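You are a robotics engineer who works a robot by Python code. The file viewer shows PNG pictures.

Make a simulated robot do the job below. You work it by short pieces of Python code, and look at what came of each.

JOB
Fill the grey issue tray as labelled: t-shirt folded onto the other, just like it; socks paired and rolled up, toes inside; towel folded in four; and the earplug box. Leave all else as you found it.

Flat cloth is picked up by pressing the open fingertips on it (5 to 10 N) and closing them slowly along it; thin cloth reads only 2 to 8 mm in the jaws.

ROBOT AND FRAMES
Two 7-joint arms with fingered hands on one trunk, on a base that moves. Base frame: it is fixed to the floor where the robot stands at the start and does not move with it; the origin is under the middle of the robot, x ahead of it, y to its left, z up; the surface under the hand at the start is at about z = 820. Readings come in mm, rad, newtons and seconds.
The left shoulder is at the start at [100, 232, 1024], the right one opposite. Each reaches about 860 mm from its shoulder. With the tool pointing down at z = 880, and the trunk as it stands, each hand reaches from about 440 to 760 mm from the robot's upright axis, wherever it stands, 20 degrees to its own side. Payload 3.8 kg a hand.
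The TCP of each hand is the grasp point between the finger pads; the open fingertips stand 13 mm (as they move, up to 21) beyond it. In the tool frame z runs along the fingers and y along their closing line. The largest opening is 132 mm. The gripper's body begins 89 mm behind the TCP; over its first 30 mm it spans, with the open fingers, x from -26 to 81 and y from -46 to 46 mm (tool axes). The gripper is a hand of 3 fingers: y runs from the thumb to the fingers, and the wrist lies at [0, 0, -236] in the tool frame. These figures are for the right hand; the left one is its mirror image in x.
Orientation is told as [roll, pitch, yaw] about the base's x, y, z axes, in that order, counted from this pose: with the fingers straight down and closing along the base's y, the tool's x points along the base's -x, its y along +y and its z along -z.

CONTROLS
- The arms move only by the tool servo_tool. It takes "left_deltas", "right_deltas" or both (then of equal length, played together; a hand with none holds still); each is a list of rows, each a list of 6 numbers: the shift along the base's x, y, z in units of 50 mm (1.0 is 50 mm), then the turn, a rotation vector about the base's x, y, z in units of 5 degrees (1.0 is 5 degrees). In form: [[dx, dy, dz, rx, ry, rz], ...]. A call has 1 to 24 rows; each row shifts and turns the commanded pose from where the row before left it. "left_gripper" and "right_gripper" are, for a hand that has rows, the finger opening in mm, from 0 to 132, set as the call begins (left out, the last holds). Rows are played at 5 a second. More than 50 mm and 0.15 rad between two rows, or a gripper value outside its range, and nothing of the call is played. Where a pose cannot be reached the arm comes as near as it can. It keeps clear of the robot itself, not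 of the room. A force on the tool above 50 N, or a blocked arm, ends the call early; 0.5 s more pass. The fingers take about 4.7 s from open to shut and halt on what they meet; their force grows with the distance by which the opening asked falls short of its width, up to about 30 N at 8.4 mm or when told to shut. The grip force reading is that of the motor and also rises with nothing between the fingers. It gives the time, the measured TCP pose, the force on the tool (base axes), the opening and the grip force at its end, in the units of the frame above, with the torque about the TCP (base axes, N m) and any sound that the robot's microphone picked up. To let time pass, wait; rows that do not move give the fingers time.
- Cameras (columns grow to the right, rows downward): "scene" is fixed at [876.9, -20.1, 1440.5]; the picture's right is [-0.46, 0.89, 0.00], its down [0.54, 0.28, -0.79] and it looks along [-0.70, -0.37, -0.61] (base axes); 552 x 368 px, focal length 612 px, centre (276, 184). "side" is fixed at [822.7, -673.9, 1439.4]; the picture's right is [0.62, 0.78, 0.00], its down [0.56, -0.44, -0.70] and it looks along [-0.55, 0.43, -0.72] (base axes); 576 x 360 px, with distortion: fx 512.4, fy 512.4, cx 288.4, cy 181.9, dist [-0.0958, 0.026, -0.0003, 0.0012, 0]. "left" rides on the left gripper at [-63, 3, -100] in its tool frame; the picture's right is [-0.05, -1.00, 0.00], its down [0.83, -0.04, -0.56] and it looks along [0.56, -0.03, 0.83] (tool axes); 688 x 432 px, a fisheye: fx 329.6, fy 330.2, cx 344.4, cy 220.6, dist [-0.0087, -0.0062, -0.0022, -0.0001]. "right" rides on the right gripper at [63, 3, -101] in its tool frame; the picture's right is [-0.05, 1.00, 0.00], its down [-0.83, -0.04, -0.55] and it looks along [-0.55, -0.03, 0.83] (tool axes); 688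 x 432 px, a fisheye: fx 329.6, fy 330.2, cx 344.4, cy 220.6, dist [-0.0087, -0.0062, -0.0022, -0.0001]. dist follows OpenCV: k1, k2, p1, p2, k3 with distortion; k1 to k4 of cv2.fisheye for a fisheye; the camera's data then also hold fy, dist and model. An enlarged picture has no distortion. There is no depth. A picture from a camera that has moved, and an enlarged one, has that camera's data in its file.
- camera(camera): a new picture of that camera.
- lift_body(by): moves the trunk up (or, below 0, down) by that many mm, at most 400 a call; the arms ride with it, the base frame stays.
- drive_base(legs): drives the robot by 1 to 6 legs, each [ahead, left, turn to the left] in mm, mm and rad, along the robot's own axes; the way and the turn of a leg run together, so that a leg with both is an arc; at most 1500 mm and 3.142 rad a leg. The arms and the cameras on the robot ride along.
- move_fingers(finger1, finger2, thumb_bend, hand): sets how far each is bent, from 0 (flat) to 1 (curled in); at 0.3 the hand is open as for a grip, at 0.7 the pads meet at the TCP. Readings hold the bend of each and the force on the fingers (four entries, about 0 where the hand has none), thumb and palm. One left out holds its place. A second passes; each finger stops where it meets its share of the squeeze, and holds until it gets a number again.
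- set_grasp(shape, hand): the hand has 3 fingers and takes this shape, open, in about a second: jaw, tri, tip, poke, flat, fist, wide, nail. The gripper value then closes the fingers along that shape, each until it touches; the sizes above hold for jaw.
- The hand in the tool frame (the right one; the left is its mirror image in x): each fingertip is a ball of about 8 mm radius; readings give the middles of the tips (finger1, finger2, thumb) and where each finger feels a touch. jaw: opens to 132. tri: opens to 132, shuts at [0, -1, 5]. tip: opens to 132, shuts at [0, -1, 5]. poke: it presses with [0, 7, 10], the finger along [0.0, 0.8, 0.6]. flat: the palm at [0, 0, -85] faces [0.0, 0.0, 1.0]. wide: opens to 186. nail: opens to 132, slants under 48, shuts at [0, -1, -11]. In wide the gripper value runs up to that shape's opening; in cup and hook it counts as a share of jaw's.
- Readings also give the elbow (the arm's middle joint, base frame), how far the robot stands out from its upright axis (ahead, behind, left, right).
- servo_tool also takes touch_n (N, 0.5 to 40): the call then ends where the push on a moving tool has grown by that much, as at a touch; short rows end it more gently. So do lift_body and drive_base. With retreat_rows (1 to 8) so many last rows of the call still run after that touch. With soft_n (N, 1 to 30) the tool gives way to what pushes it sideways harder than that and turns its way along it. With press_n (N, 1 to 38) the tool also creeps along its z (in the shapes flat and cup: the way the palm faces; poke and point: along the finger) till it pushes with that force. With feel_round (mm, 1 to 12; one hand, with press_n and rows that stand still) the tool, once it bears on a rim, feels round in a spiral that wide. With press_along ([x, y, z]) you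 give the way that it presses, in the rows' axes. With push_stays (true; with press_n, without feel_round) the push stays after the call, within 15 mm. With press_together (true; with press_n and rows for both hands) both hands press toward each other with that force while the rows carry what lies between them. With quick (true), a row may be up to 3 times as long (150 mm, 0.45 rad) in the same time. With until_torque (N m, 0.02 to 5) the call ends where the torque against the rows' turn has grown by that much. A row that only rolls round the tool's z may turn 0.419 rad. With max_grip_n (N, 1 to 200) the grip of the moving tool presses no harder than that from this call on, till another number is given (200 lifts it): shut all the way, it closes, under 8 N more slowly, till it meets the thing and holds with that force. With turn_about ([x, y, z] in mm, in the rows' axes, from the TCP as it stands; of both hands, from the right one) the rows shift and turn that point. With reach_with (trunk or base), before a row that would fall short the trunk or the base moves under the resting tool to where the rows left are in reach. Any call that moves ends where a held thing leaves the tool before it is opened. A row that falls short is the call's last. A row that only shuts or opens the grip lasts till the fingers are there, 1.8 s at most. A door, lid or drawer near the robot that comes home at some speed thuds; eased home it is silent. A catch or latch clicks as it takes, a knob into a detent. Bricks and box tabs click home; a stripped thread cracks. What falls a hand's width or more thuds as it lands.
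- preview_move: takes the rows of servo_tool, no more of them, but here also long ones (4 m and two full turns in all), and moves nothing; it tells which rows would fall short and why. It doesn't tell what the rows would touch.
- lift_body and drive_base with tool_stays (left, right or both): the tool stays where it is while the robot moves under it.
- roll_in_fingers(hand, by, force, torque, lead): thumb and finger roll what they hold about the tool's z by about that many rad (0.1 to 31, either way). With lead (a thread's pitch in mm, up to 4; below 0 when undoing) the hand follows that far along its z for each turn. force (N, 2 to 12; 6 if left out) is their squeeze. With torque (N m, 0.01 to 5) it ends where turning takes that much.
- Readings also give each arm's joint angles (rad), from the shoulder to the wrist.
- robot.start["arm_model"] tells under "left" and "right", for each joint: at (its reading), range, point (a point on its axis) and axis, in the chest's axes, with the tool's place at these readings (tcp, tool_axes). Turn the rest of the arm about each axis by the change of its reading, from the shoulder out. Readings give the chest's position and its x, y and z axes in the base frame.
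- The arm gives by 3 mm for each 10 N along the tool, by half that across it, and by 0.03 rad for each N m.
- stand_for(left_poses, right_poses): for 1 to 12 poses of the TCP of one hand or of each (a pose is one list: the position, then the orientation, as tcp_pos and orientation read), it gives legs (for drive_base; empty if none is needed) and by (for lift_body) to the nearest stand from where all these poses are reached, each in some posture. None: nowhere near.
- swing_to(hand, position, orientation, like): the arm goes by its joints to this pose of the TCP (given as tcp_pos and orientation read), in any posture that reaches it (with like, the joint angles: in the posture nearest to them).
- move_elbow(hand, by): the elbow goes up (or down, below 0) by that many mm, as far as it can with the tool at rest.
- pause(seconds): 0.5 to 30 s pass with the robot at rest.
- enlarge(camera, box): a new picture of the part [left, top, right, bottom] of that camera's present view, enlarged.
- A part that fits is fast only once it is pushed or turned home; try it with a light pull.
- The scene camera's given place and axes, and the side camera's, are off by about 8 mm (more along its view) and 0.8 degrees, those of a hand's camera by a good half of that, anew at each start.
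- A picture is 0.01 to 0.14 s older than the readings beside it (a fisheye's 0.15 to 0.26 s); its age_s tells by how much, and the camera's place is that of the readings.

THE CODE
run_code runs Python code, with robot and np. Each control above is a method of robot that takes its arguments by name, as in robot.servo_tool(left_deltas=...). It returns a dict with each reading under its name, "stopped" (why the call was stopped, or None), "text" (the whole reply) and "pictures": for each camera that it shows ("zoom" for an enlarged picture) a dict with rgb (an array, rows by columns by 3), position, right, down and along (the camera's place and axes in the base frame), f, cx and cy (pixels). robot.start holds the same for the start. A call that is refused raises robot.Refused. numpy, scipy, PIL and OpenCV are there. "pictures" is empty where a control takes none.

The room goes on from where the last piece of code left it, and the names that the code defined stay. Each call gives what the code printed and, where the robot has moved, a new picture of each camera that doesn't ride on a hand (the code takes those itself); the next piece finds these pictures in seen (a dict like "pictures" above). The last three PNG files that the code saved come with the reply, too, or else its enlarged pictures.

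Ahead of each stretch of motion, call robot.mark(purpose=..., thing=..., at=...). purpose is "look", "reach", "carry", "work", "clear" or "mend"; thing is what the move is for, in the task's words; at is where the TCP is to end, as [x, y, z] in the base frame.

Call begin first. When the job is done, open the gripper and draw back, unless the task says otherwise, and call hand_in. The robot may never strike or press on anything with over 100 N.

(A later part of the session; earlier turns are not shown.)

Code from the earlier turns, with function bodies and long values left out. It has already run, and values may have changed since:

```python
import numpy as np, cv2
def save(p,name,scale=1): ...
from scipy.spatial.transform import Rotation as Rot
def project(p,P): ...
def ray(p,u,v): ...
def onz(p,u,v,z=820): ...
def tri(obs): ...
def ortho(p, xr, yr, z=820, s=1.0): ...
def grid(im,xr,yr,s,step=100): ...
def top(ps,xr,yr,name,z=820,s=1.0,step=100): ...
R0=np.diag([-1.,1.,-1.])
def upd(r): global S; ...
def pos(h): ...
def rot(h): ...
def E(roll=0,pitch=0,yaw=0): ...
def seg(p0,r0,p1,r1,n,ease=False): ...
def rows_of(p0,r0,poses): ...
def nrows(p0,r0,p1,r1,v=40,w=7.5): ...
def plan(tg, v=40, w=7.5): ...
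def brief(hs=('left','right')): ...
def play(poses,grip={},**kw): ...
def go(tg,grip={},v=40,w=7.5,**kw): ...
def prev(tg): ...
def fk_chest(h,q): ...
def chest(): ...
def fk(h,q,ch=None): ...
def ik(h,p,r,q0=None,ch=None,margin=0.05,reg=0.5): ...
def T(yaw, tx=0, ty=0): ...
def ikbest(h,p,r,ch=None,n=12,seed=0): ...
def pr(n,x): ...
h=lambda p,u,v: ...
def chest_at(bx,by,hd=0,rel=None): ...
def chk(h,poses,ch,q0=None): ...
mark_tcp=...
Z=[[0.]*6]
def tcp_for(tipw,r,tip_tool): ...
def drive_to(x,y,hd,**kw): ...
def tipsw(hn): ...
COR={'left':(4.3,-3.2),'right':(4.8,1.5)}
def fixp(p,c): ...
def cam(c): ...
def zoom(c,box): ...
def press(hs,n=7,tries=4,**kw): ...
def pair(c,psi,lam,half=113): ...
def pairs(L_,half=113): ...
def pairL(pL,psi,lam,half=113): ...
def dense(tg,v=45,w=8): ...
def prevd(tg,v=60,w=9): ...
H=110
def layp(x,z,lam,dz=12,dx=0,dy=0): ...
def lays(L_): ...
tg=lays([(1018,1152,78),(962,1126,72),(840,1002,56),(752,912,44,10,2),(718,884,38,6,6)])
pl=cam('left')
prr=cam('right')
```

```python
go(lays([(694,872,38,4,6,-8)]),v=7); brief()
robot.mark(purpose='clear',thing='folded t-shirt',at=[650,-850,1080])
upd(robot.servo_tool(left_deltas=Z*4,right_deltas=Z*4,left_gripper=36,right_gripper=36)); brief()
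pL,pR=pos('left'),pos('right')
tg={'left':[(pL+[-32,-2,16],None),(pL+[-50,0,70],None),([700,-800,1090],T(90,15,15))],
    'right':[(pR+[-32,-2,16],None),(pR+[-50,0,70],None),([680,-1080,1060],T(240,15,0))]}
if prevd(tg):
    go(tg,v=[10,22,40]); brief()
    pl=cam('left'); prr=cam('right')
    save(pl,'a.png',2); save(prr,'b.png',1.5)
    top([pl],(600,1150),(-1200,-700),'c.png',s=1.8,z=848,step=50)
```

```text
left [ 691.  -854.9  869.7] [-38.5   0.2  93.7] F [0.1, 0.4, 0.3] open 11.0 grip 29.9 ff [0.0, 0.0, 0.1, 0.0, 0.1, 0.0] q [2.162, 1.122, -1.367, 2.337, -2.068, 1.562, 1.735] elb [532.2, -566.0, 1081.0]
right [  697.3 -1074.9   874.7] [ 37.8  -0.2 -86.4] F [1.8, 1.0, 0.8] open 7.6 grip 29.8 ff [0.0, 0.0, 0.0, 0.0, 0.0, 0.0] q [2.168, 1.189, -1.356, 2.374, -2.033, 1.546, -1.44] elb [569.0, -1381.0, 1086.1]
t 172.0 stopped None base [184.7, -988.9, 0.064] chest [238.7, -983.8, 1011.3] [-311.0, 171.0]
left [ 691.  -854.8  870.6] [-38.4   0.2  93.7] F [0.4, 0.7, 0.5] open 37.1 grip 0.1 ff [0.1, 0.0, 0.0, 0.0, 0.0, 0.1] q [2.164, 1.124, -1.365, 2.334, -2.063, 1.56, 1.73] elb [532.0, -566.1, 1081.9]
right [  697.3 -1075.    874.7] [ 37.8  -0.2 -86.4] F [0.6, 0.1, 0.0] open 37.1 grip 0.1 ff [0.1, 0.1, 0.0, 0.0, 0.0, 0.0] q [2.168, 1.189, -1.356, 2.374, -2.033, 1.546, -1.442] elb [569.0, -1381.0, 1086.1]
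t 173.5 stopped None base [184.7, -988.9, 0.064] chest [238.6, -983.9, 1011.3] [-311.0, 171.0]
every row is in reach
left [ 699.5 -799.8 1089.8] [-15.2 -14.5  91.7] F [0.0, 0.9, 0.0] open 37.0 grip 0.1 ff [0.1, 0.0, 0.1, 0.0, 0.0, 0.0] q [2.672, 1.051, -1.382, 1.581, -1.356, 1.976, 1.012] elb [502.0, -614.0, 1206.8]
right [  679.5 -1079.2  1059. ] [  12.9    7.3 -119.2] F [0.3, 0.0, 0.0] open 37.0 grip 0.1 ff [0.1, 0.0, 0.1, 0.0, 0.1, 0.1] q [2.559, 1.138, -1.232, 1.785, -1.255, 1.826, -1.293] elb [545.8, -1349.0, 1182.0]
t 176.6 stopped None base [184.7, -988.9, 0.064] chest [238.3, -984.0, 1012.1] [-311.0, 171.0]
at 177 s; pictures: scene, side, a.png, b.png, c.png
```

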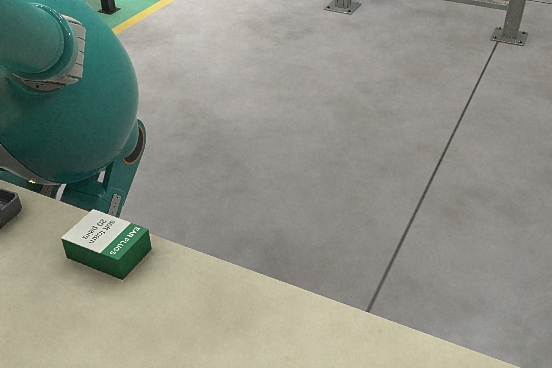

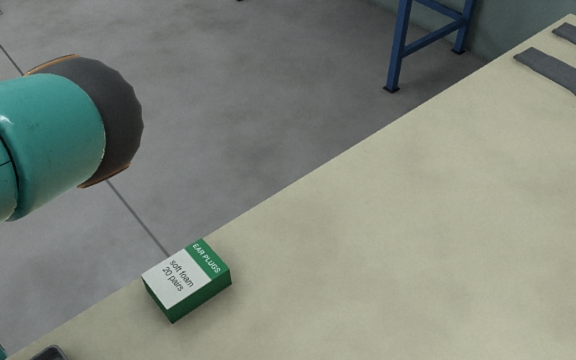

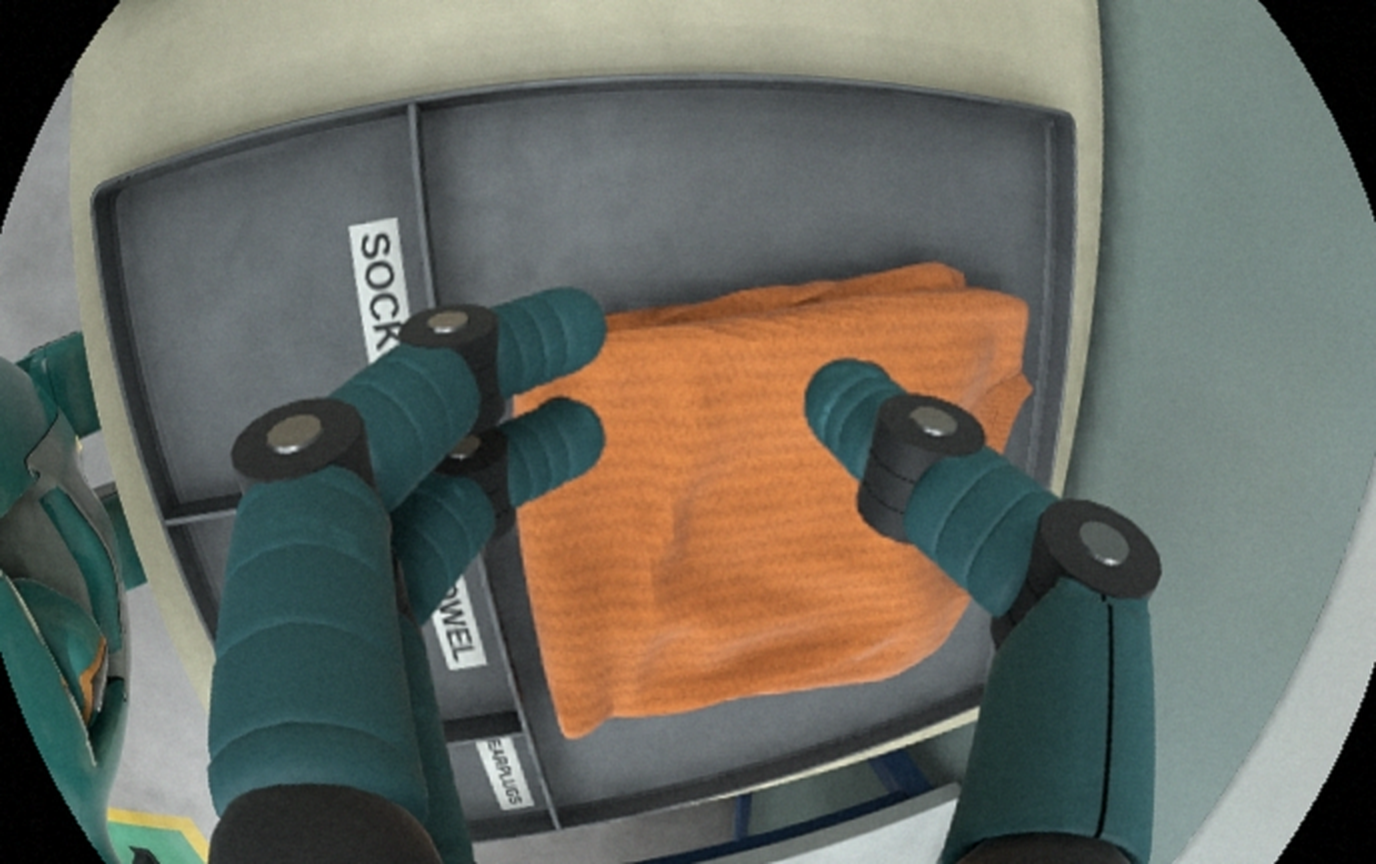

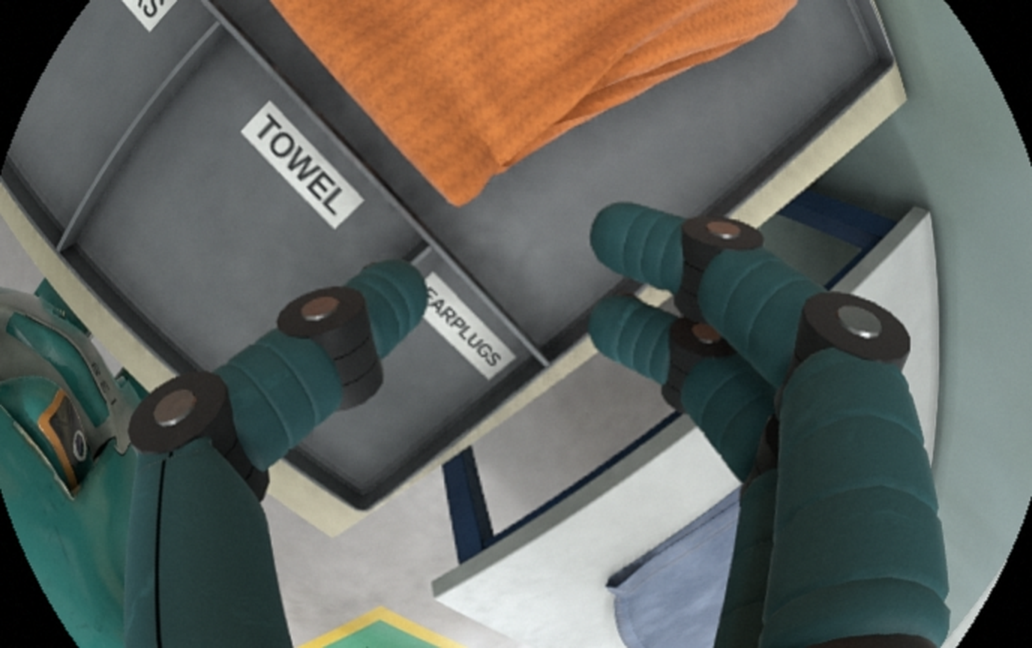

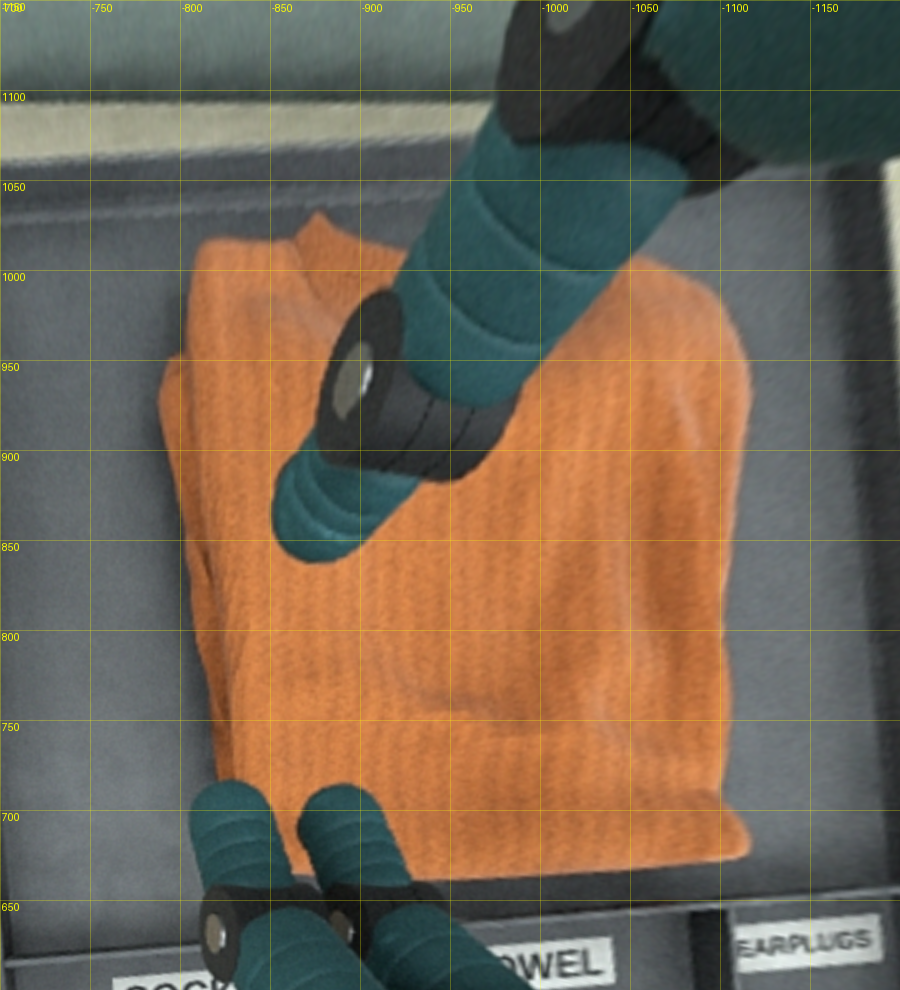

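```python
plA=pl; prA=prr
tg={'left':[([870,-850,1110],T(90,15,8))]}
if prevd(tg):
    robot.mark(purpose='look',thing='t-shirt on the other',at=[870,-850,1110])
    go(tg,grip={'left':132},v=12); brief(['left'])
    plB=cam('left'); save(plB,'a.png',2)
    top([plB],(600,1150),(-1200,-700),'b.png',s=1.8,z=848,step=50)
    save(zoom('right',[150,0,620,200]),'c.png',1.5)
```

```text
left hand would fall short: row 3 (row 3: the arm is stretched; short by 15.0 mm and 0.017 rad; the last pose is in reach with the trunk moved by 50.0 mm; with reach_with the robot looks for a place from which the rows are in reach)
at 177 s; pictures: scene, side
```

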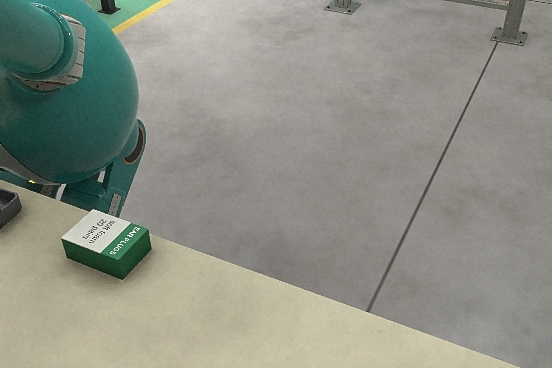

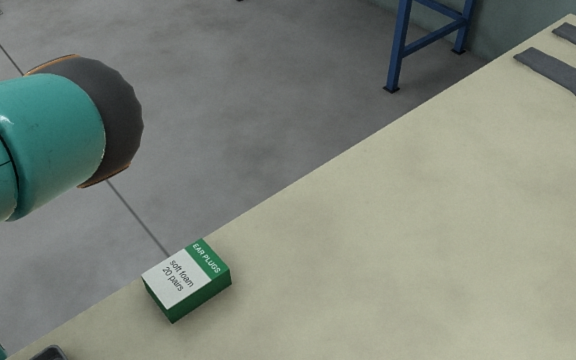

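```python
tg={'left':[([870,-880,1100],T(90,22,8))]}
if prevd(tg):
    robot.mark(purpose='look',thing='t-shirt on the other',at=[870,-880,1100])
    go(tg,grip={'left':132},v=12); brief(['left'])
    plB=cam('left'); save(plB,'a.png',2)
    top([plB],(600,1150),(-1200,-700),'b.png',s=1.8,z=848,step=50)
    save(zoom('right',[150,0,620,200]),'c.png',1.5)
```

```text
every row is in reach
left [ 870.4 -880.1 1099.8] [-21.9  -8.1  91.9] F [0.1, 0.3, 0.1] open 130.6 grip 0.0 ff [0.0, 0.1, 0.1, 0.0, 0.0, 0.0] q [2.637, 0.508, -1.431, 0.557, -1.592, 1.747, 0.524] elb [549.0, -781.0, 1187.0]
t 180.3 stopped None base [184.7, -988.9, 0.064] chest [238.3, -984.0, 1012.1] [-311.0, 171.0]
at 180 s; pictures: scene, side, a.png, b.png, c.png
```

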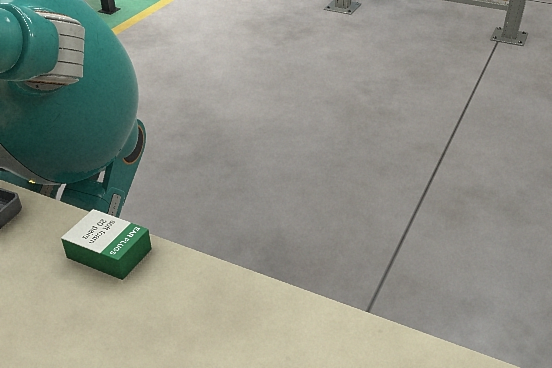

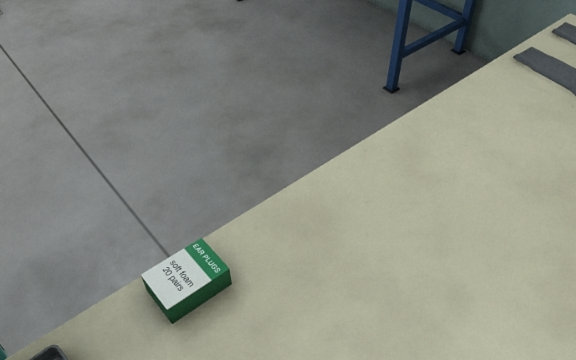

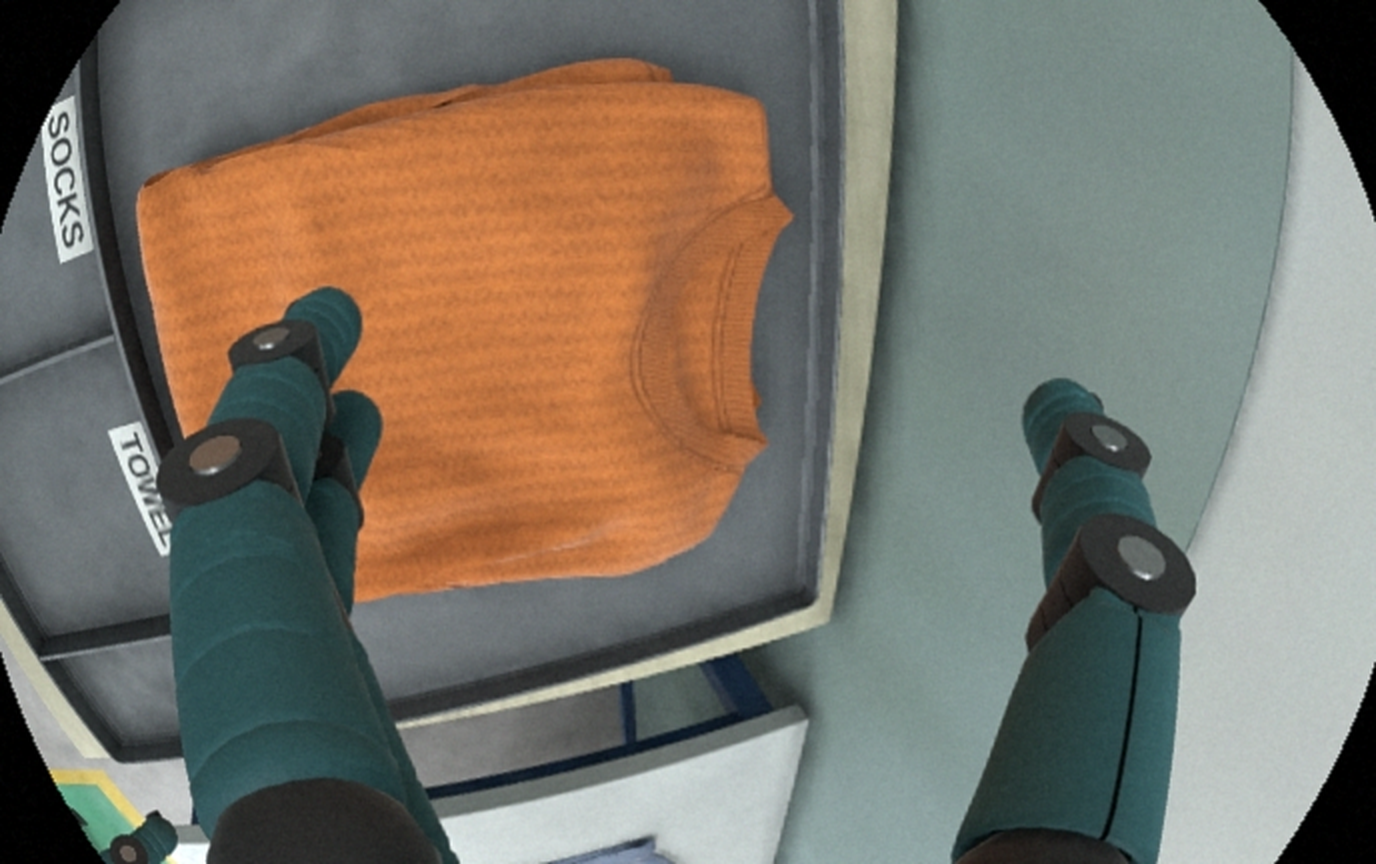

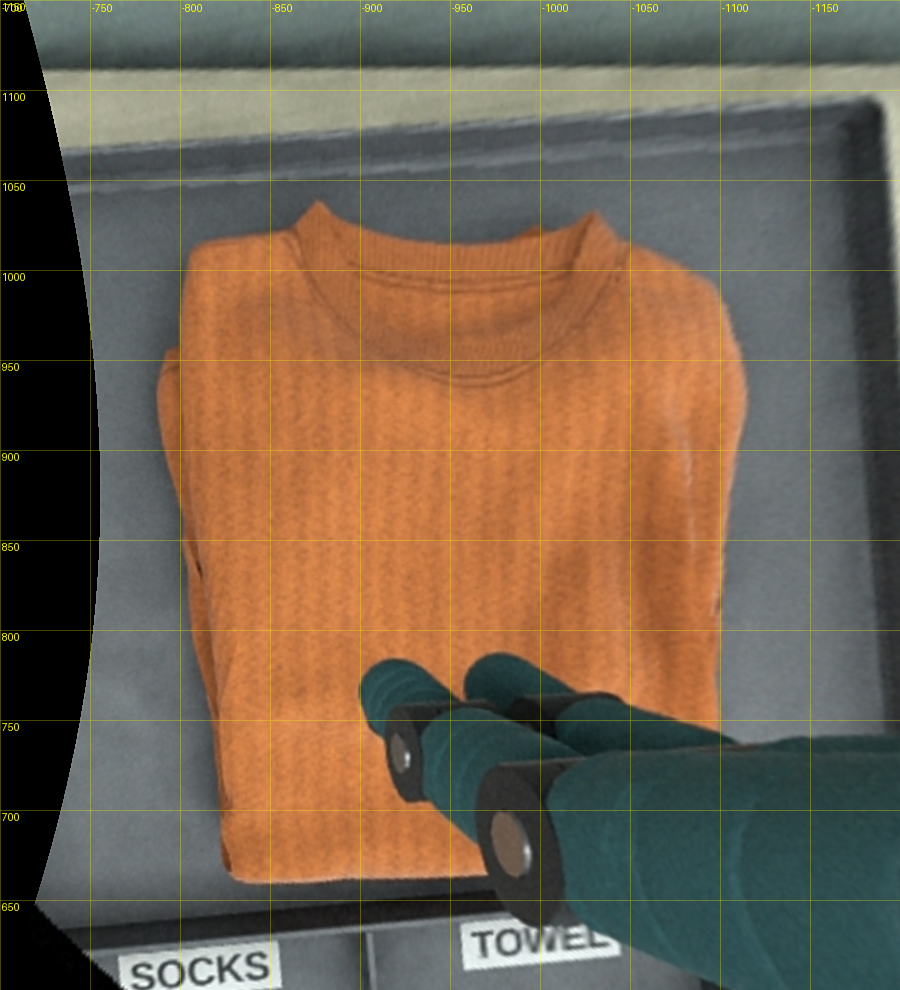

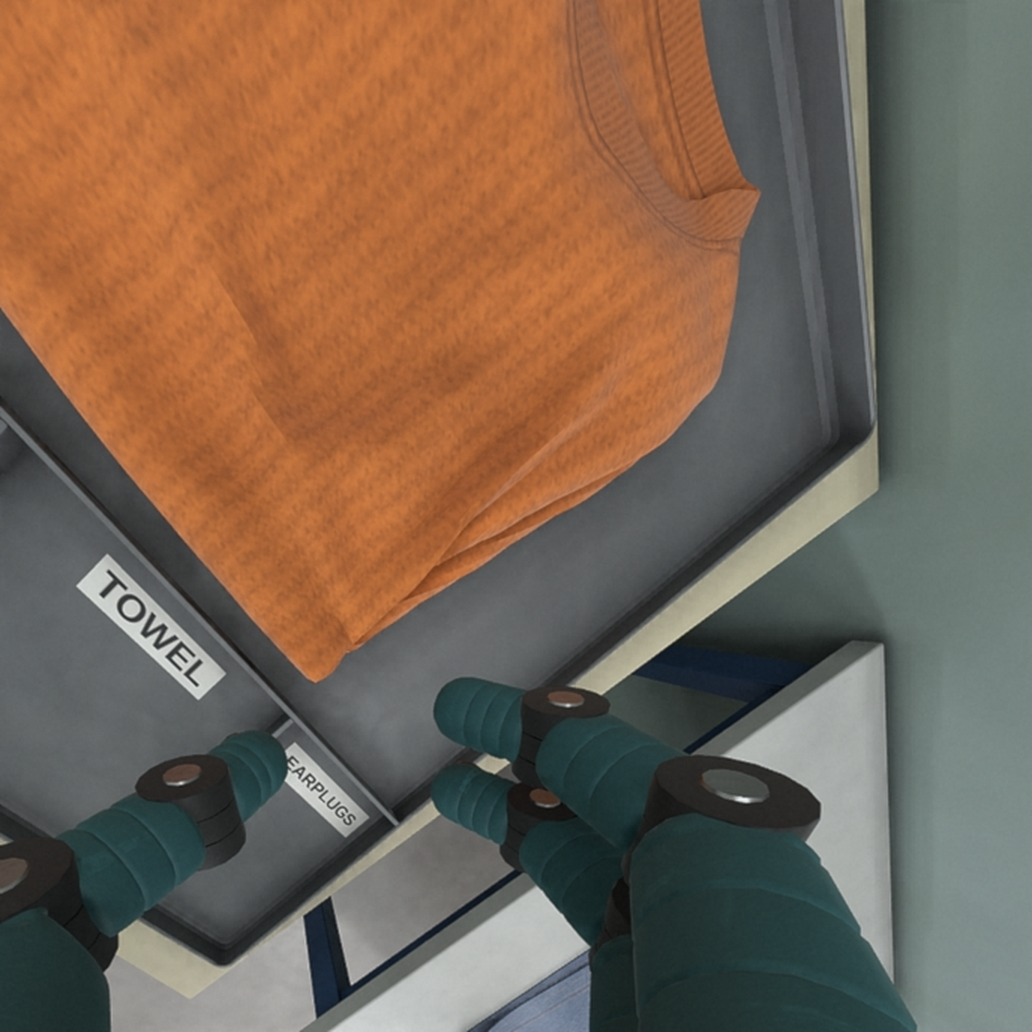

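```python
zB=zoom('left',[150,60,560,330])
def sweep(pa,pb,xr,yr,zs,s=1.0,win=21):
    best=None
    sc=[]
    for z in zs:
        a,oa=ortho(pa,xr,yr,z,s); b,ob=ortho(pb,xr,yr,z,s)
        a=cv2.cvtColor(a,cv2.COLOR_RGB2GRAY).astype(np.float32); b=cv2.cvtColor(b,cv2.COLOR_RGB2GRAY).astype(np.float32)
        a=cv2.GaussianBlur(a,(0,0),1.0)-cv2.GaussianBlur(a,(0,0),6); b=cv2.GaussianBlur(b,(0,0),1.0)-cv2.GaussianBlur(b,(0,0),6)
        f=lambda x:cv2.GaussianBlur(x,(0,0),win/2.5)
        c=f(a*b)/np.sqrt(f(a*a)*f(b*b)+1e-6); c[~(oa&ob)]=-1; sc.append(c)
    sc=np.array(sc); return np.array(zs)[sc.argmax(0)],sc.max(0)
Hm,C=sweep(plA,plB,(620,1080),(-1160,-740),np.arange(810,905,2),win=31)
np.set_printoptions(linewidth=200)
print('     ',*['%5d'%y for y in range(-760,-1141,-30)])
for x in range(1060,640,-30):
    print('%5d'%x,*[('%5d'%Hm[1080-x,-740-y] if C[1080-x,-740-y]>0.35 else '    .') for y in range(-760,-1141,-30)])
```

```text
-760  -790  -820  -850  -880  -910  -940  -970 -1000 -1030 -1060 -1090 -1120
 1060   810   810   842   842   844   846   848     .   848   846     .     .     .
 1030   814     .   848   840   836   836     .     .     .     .     .     .     .
 1000     .   856   852   844   844     .     .     .     .     .   846   842   844
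  970     .   870   868   812     .     .     .     .     .     .   810   850   852
  940     .   868   872   814     .     .     .     .     .   868   866   858   858
  910     .   854   876     .     .     .     .     .   876   874   870   864   862
  880     .   850   880     .     .     .     .     .   874   872   872   870   864
  850     .   852     .     .     .     .     .   866   870   870   874   870   862
  820     .   854     .   814   810   810   864   866   868   870   872   870   858
  790     .   854   818   878   810     .     .     .     .   872   868   872     .
  760     .   828   884   874     .     .     .     .     .     .     .     .     .
  730   818   838   876   874     .     .     .     .     .     .     .     .     .
  700     .   820     .     .     .     .     .     .     .     .     .     .     .
  670   822   816     .     .     .     .   846   844     .     .     .     .     .
at 180 s; pictures: 206_zoom.png
```

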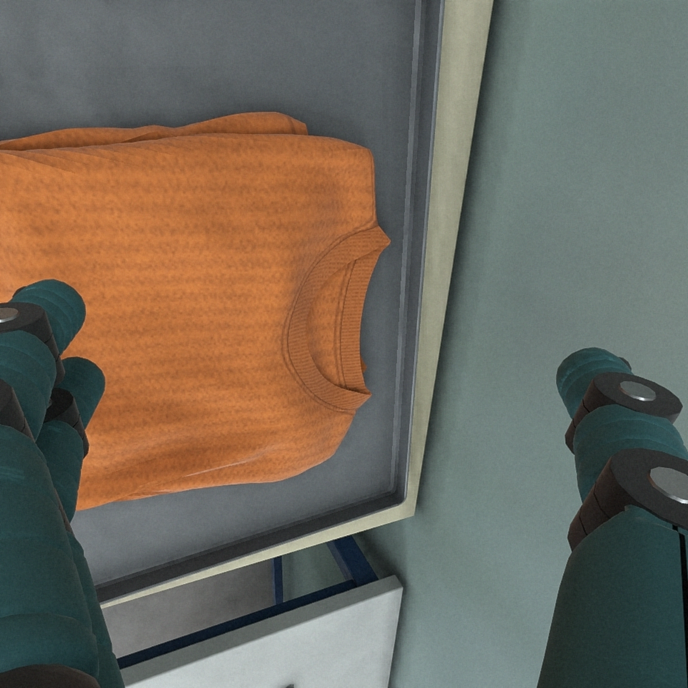

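```python
zs=robot.enlarge(camera='side',box=[340,0,576,140])['pictures']['zoom']; save(zs,'a.png',2)
top([zs],(200,800),(250,850),'b.png',s=1.6,z=824,step=50)
ps=cam('side')
for u,v in [(391,90),(459,51),(487,62),(420,18)]: print(u,v,np.round(onz(ps,u,v,0)))
print(np.round(onz(ps,570,14,820)))
```

```text
391 90 [-455.  969.    0.]
459 51 [-477. 1522.    0.]
487 62 [-319. 1554.    0.]
420 18 [-848. 1634.    0.]
[326. 663. 820.]
at 180 s; pictures: a.png, b.png
```

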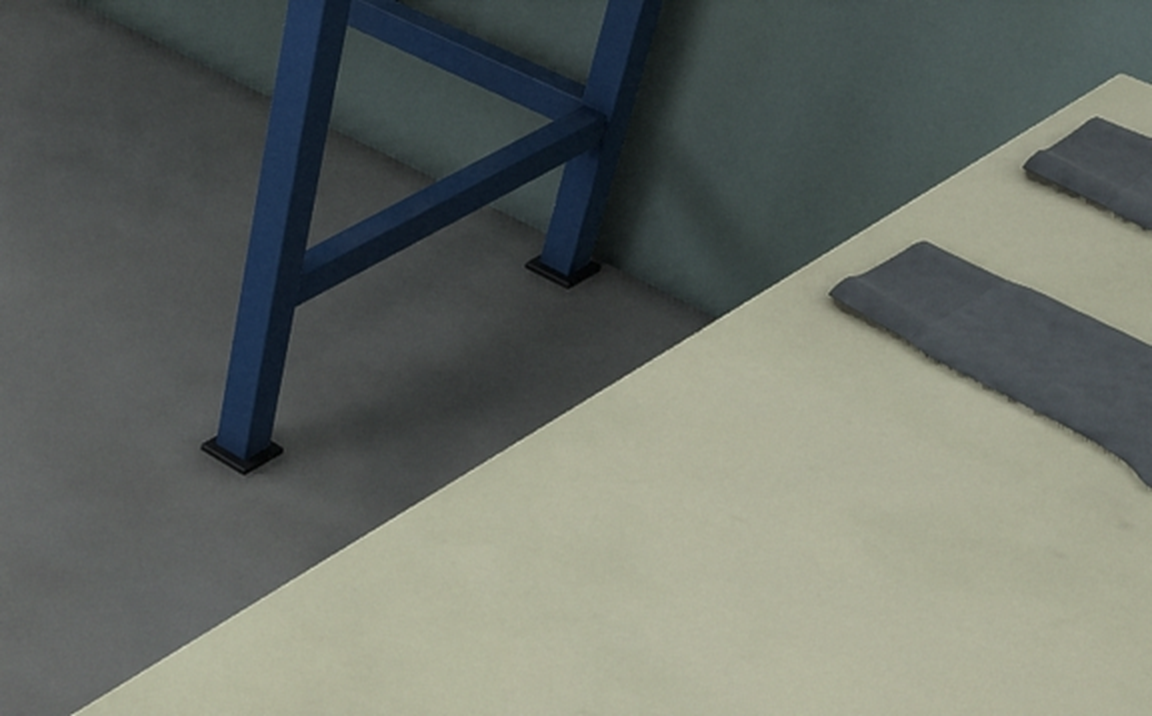

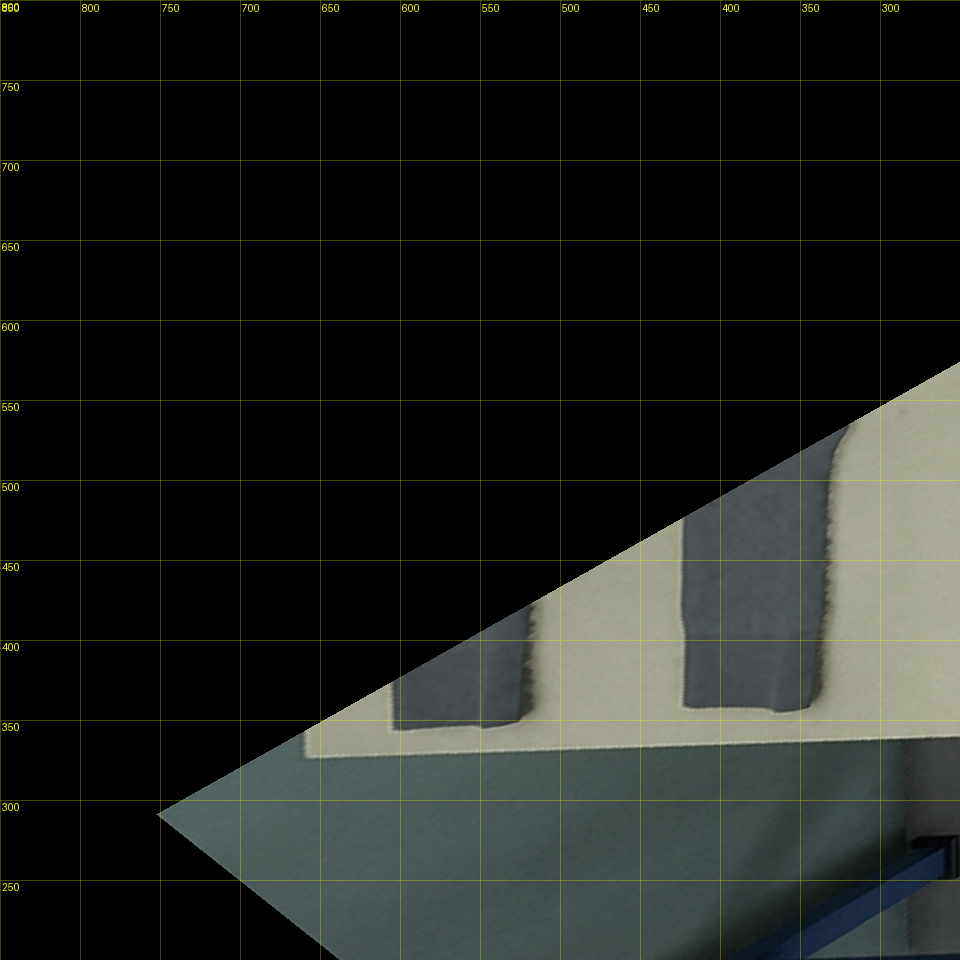

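```python
robot.mark(purpose='reach',thing='socks',at=[710,520,1100])
drive_to(20,440,0); brief()
pl=cam('left'); prr=cam('right')
save(pl,'a.png',2)
top([pl],(300,1150),(100,750),'b.png',s=1.4,z=820,step=50)
save(prr,'c.png',1.5)
```

```text
left [ 710.   521.  1099.4] [-22.   -8.1  88.8] F [0.1, 0.4, 0.2] open 130.6 grip 0.2 ff [0.0, 0.0, 0.1, 0.0, 0.0, 0.0] q [2.637, 0.51, -1.431, 0.564, -1.592, 1.745, 0.529] elb [394.8, 638.0, 1187.0]
right [ 509.1  332.3 1060. ] [  13.1    7.3 -122.3] F [0.3, 0.2, 0.2] open 37.0 grip 0.1 ff [0.0, 0.0, 0.1, 0.0, 0.1, 0.0] q [2.559, 1.14, -1.23, 1.785, -1.257, 1.827, -1.295] elb [360.9, 70.0, 1181.8]
t 192.8 stopped None base [19.9, 450.7, 0.005] chest [73.0, 452.0, 1012.1] [-311.0, 170.0]
at 193 s; pictures: scene, side, a.png, b.png, c.png
```

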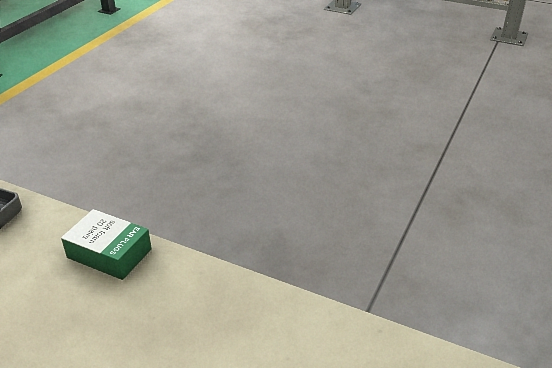

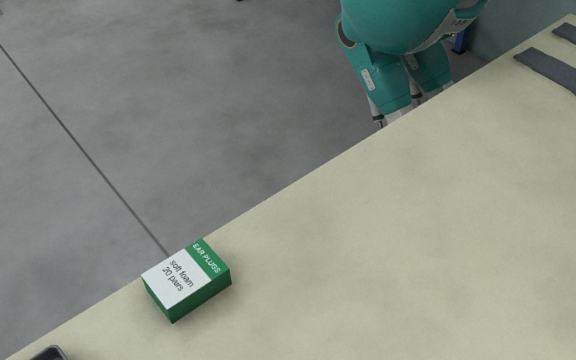

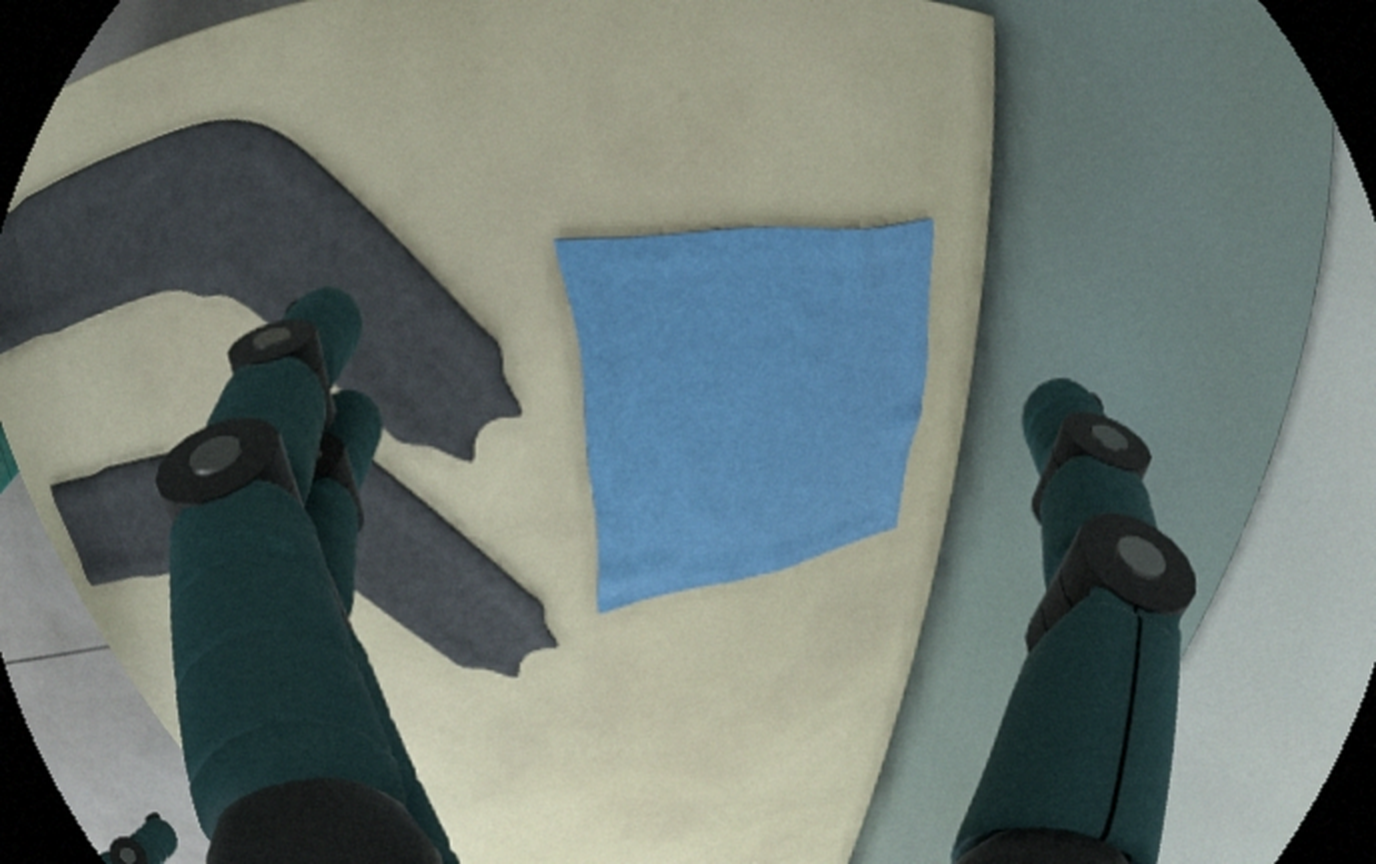

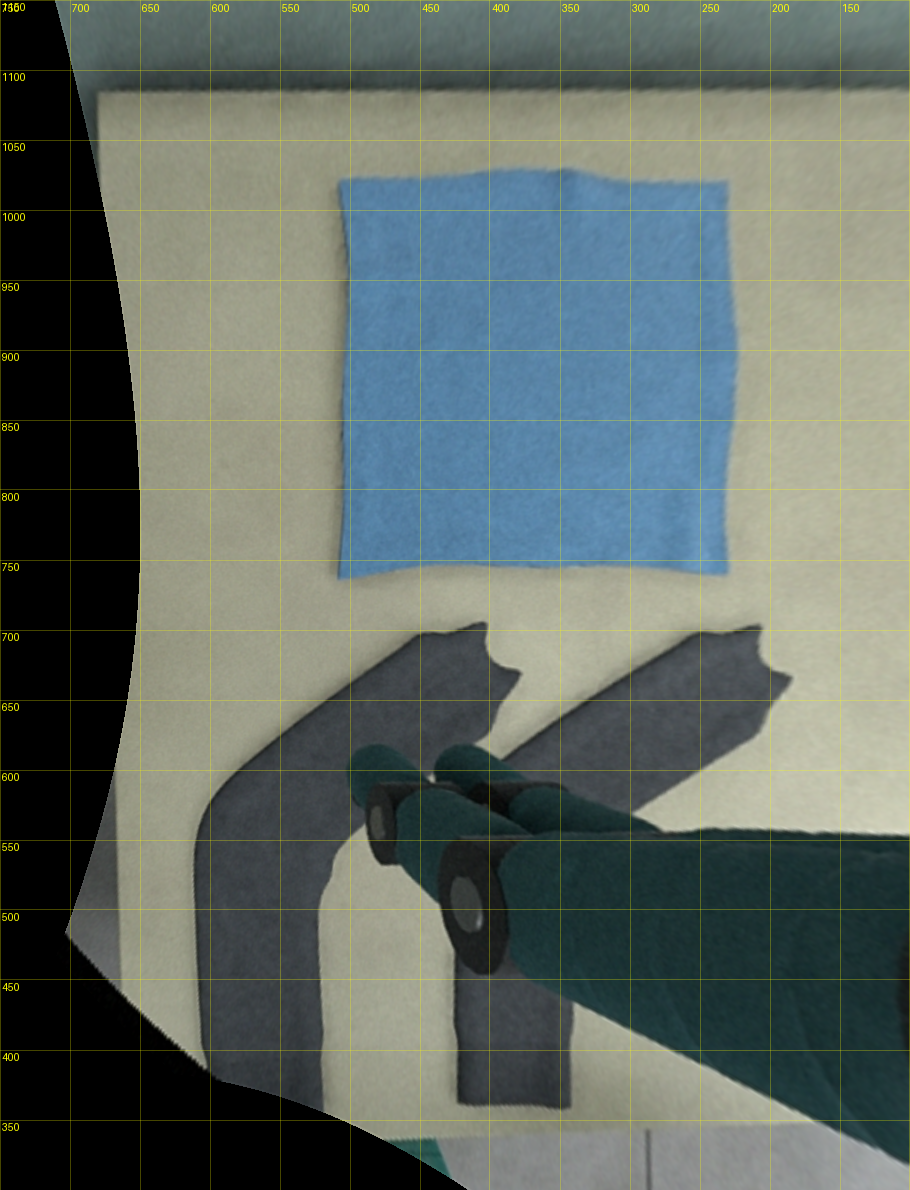

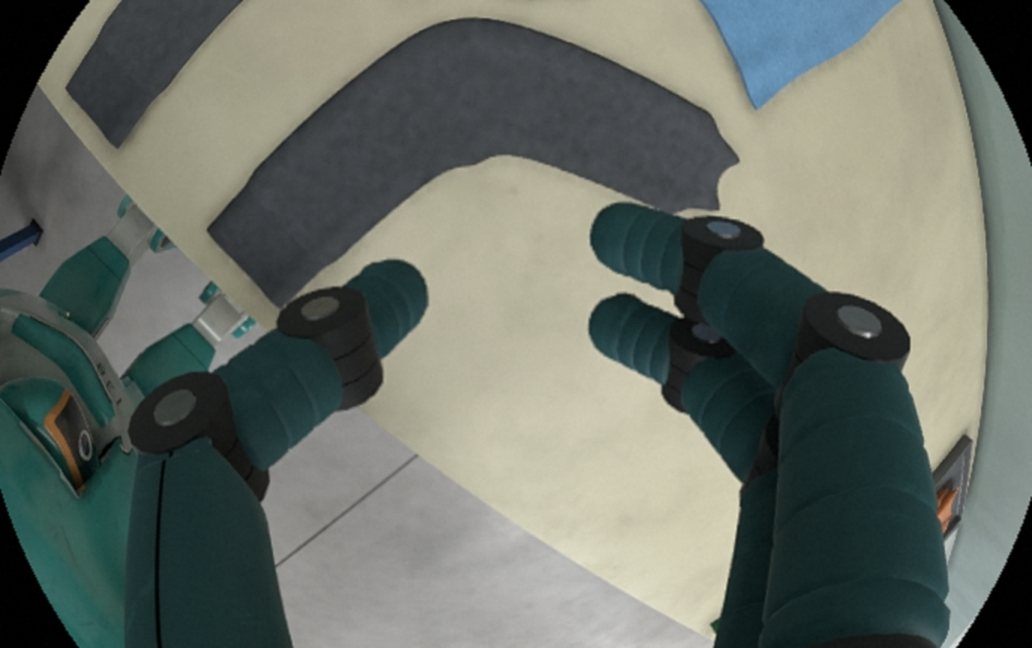

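```python
def fixp(p,c):
    p=dict(p)
    if c in COR:
        Rm=rot(c).as_matrix()@R0
        sx=-1 if c=='left' else 1
        dn=Rm@np.array([-0.83*sx,-0.04,-0.55]); rt_=Rm@np.array([-0.05,sx*1.0,0])
        d0=COR[c][0]
        if c=='left':
            Rc=Rot.from_rotvec(-np.radians(0.6)*rt_/np.linalg.norm(rt_)); d0-=1.2
            for k in('right','down','along'): p[k]=Rc.apply(np.array(p[k]))
        p['position']=np.array(p['position'])+d0*dn+COR[c][1]*rt_
    return p
pl=cam('left'); prr=cam('right')
print(pl['along']@pl['down'], np.array(robot.camera(camera='left')['pictures']['left']['down'])@pl['along'])
top([pl],(320,740),(150,680),'a.png',s=2,z=820,step=50)
top([prr],(320,740),(150,680),'b.png',s=2,z=823,step=50)
save(zoom('left',[130,150,310,350]),'c.png',1.5)
```

```text
9.720000000059065e-06 0.010482063042289352
at 193 s; pictures: a.png, b.png, c.png
```

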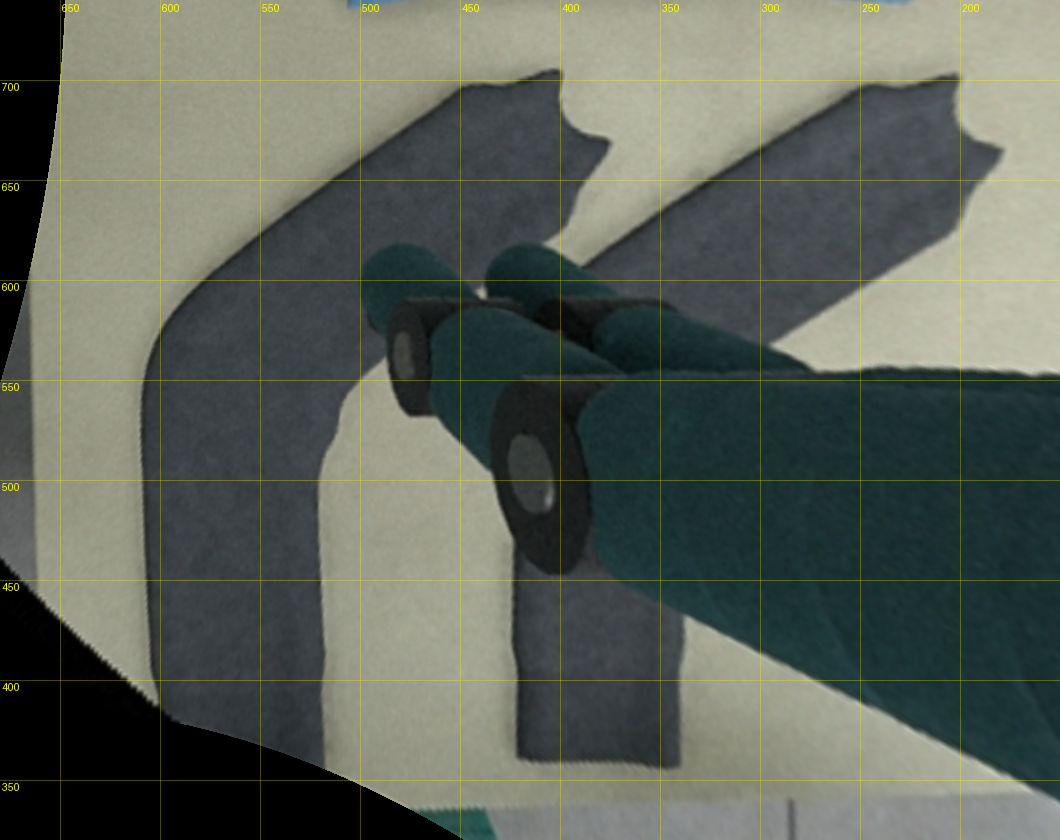

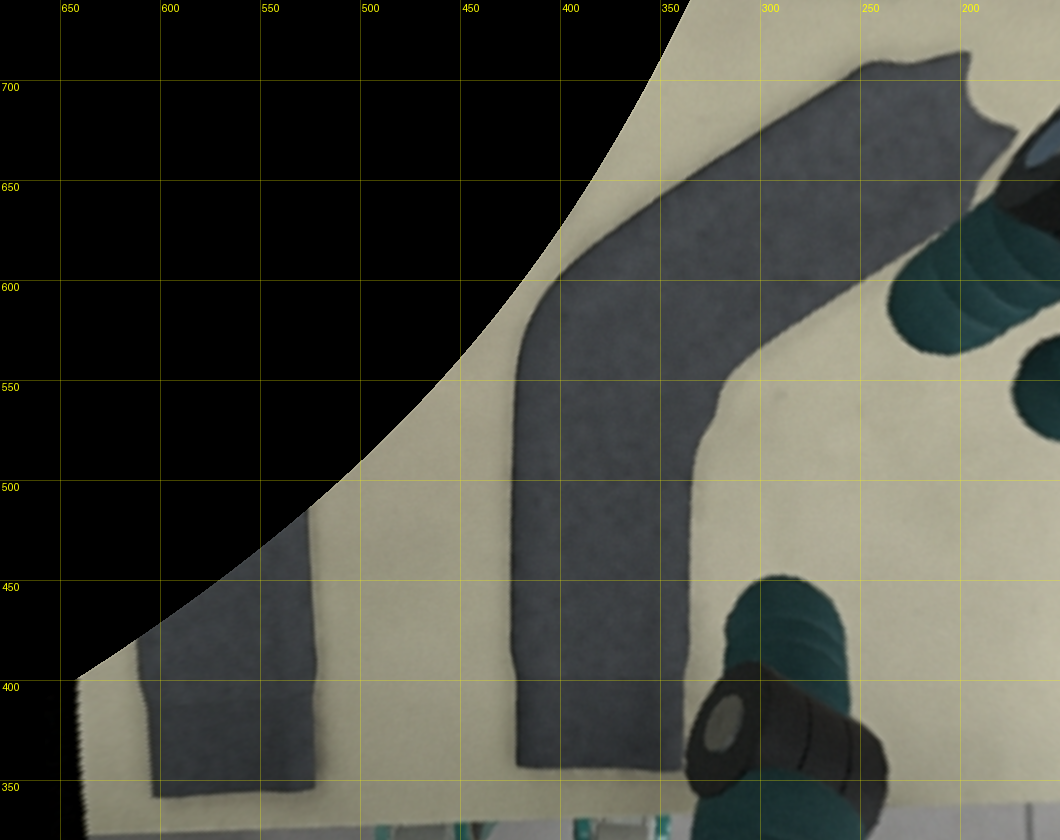

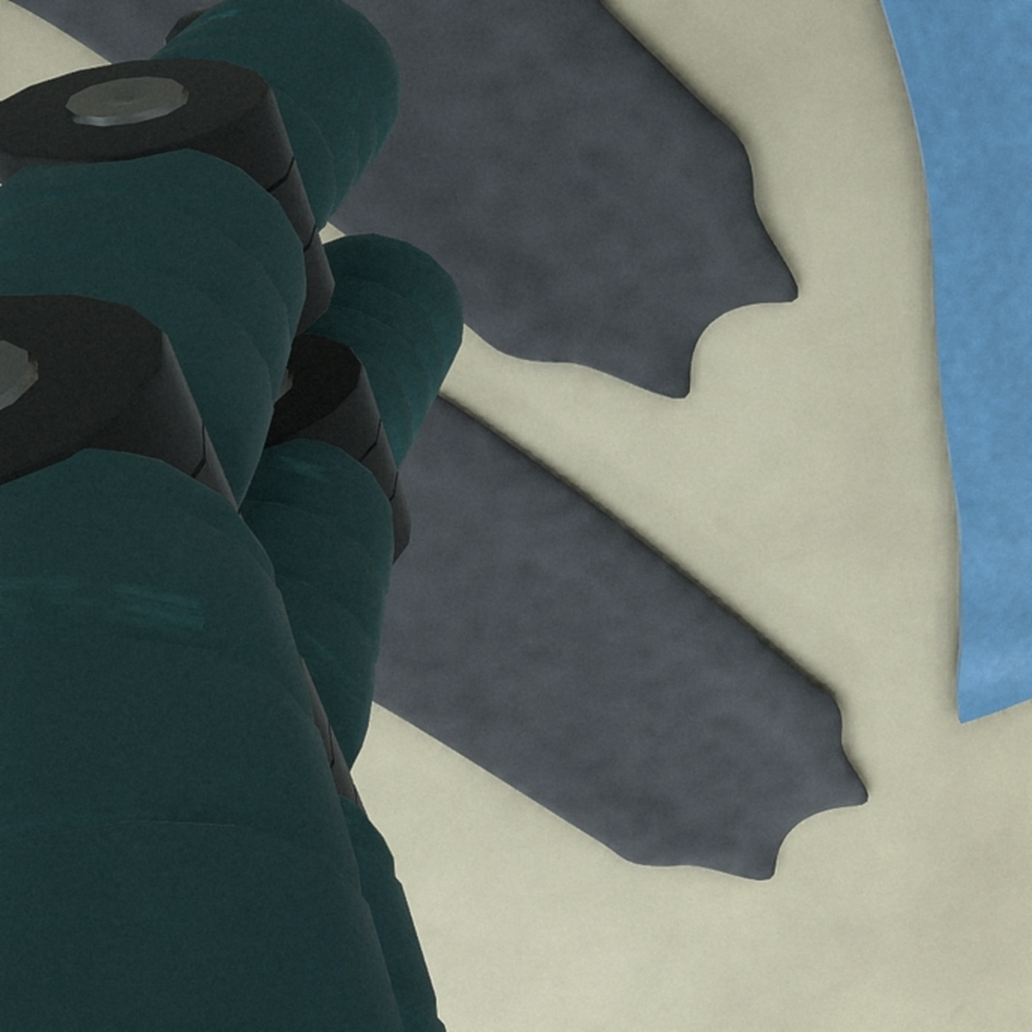

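```python
tg={'left':[([560,600,1000],T(90,10,3)),([379,565,880],T(90))],'right':[([590,380,980],T(226,6,0)),([659,427,880],T(216))]}
if prevd(tg):
    robot.mark(purpose='reach',thing='left sock, cuff and toe',at=[379,565,880])
    go(tg,grip={'left':30,'right':30},v=20); brief()
    pl=cam('left'); prr=cam('right')
    mark_tcp(pl,'left',(280,540),(380,640),'a.png',z=820); mark_tcp(prr,'right',(530,790),(300,560),'b.png',z=823)
```

```text
every row is in reach
left [378.  564.6 880.7] [ 0.  -0.1 90.2] F [0.0, 0.7, 0.0] open 28.9 grip 0.0 ff [0.1, 0.0, 0.1, 0.0, 0.1, 0.0] q [2.314, 1.197, -1.325, 2.327, -1.208, 1.517, 1.637] elb [368.9, 863.0, 1122.9]
right [659.  427.4 879.4] [-2.00e-01  1.00e-01 -1.44e+02] F [0.0, 0.4, 0.3] open 29.3 grip 0.0 ff [0.1, 0.0, 0.0, 0.0, 0.1, 0.0] q [2.283, 0.576, -1.393, 0.902, -1.395, 1.663, -1.361] elb [440.2, 225.9, 1082.0]
t 197.6 stopped None base [19.9, 450.6, 0.005] chest [73.1, 451.5, 1011.9] [-311.0, 170.0]
at 198 s; pictures: scene, side, a.png, b.png
```

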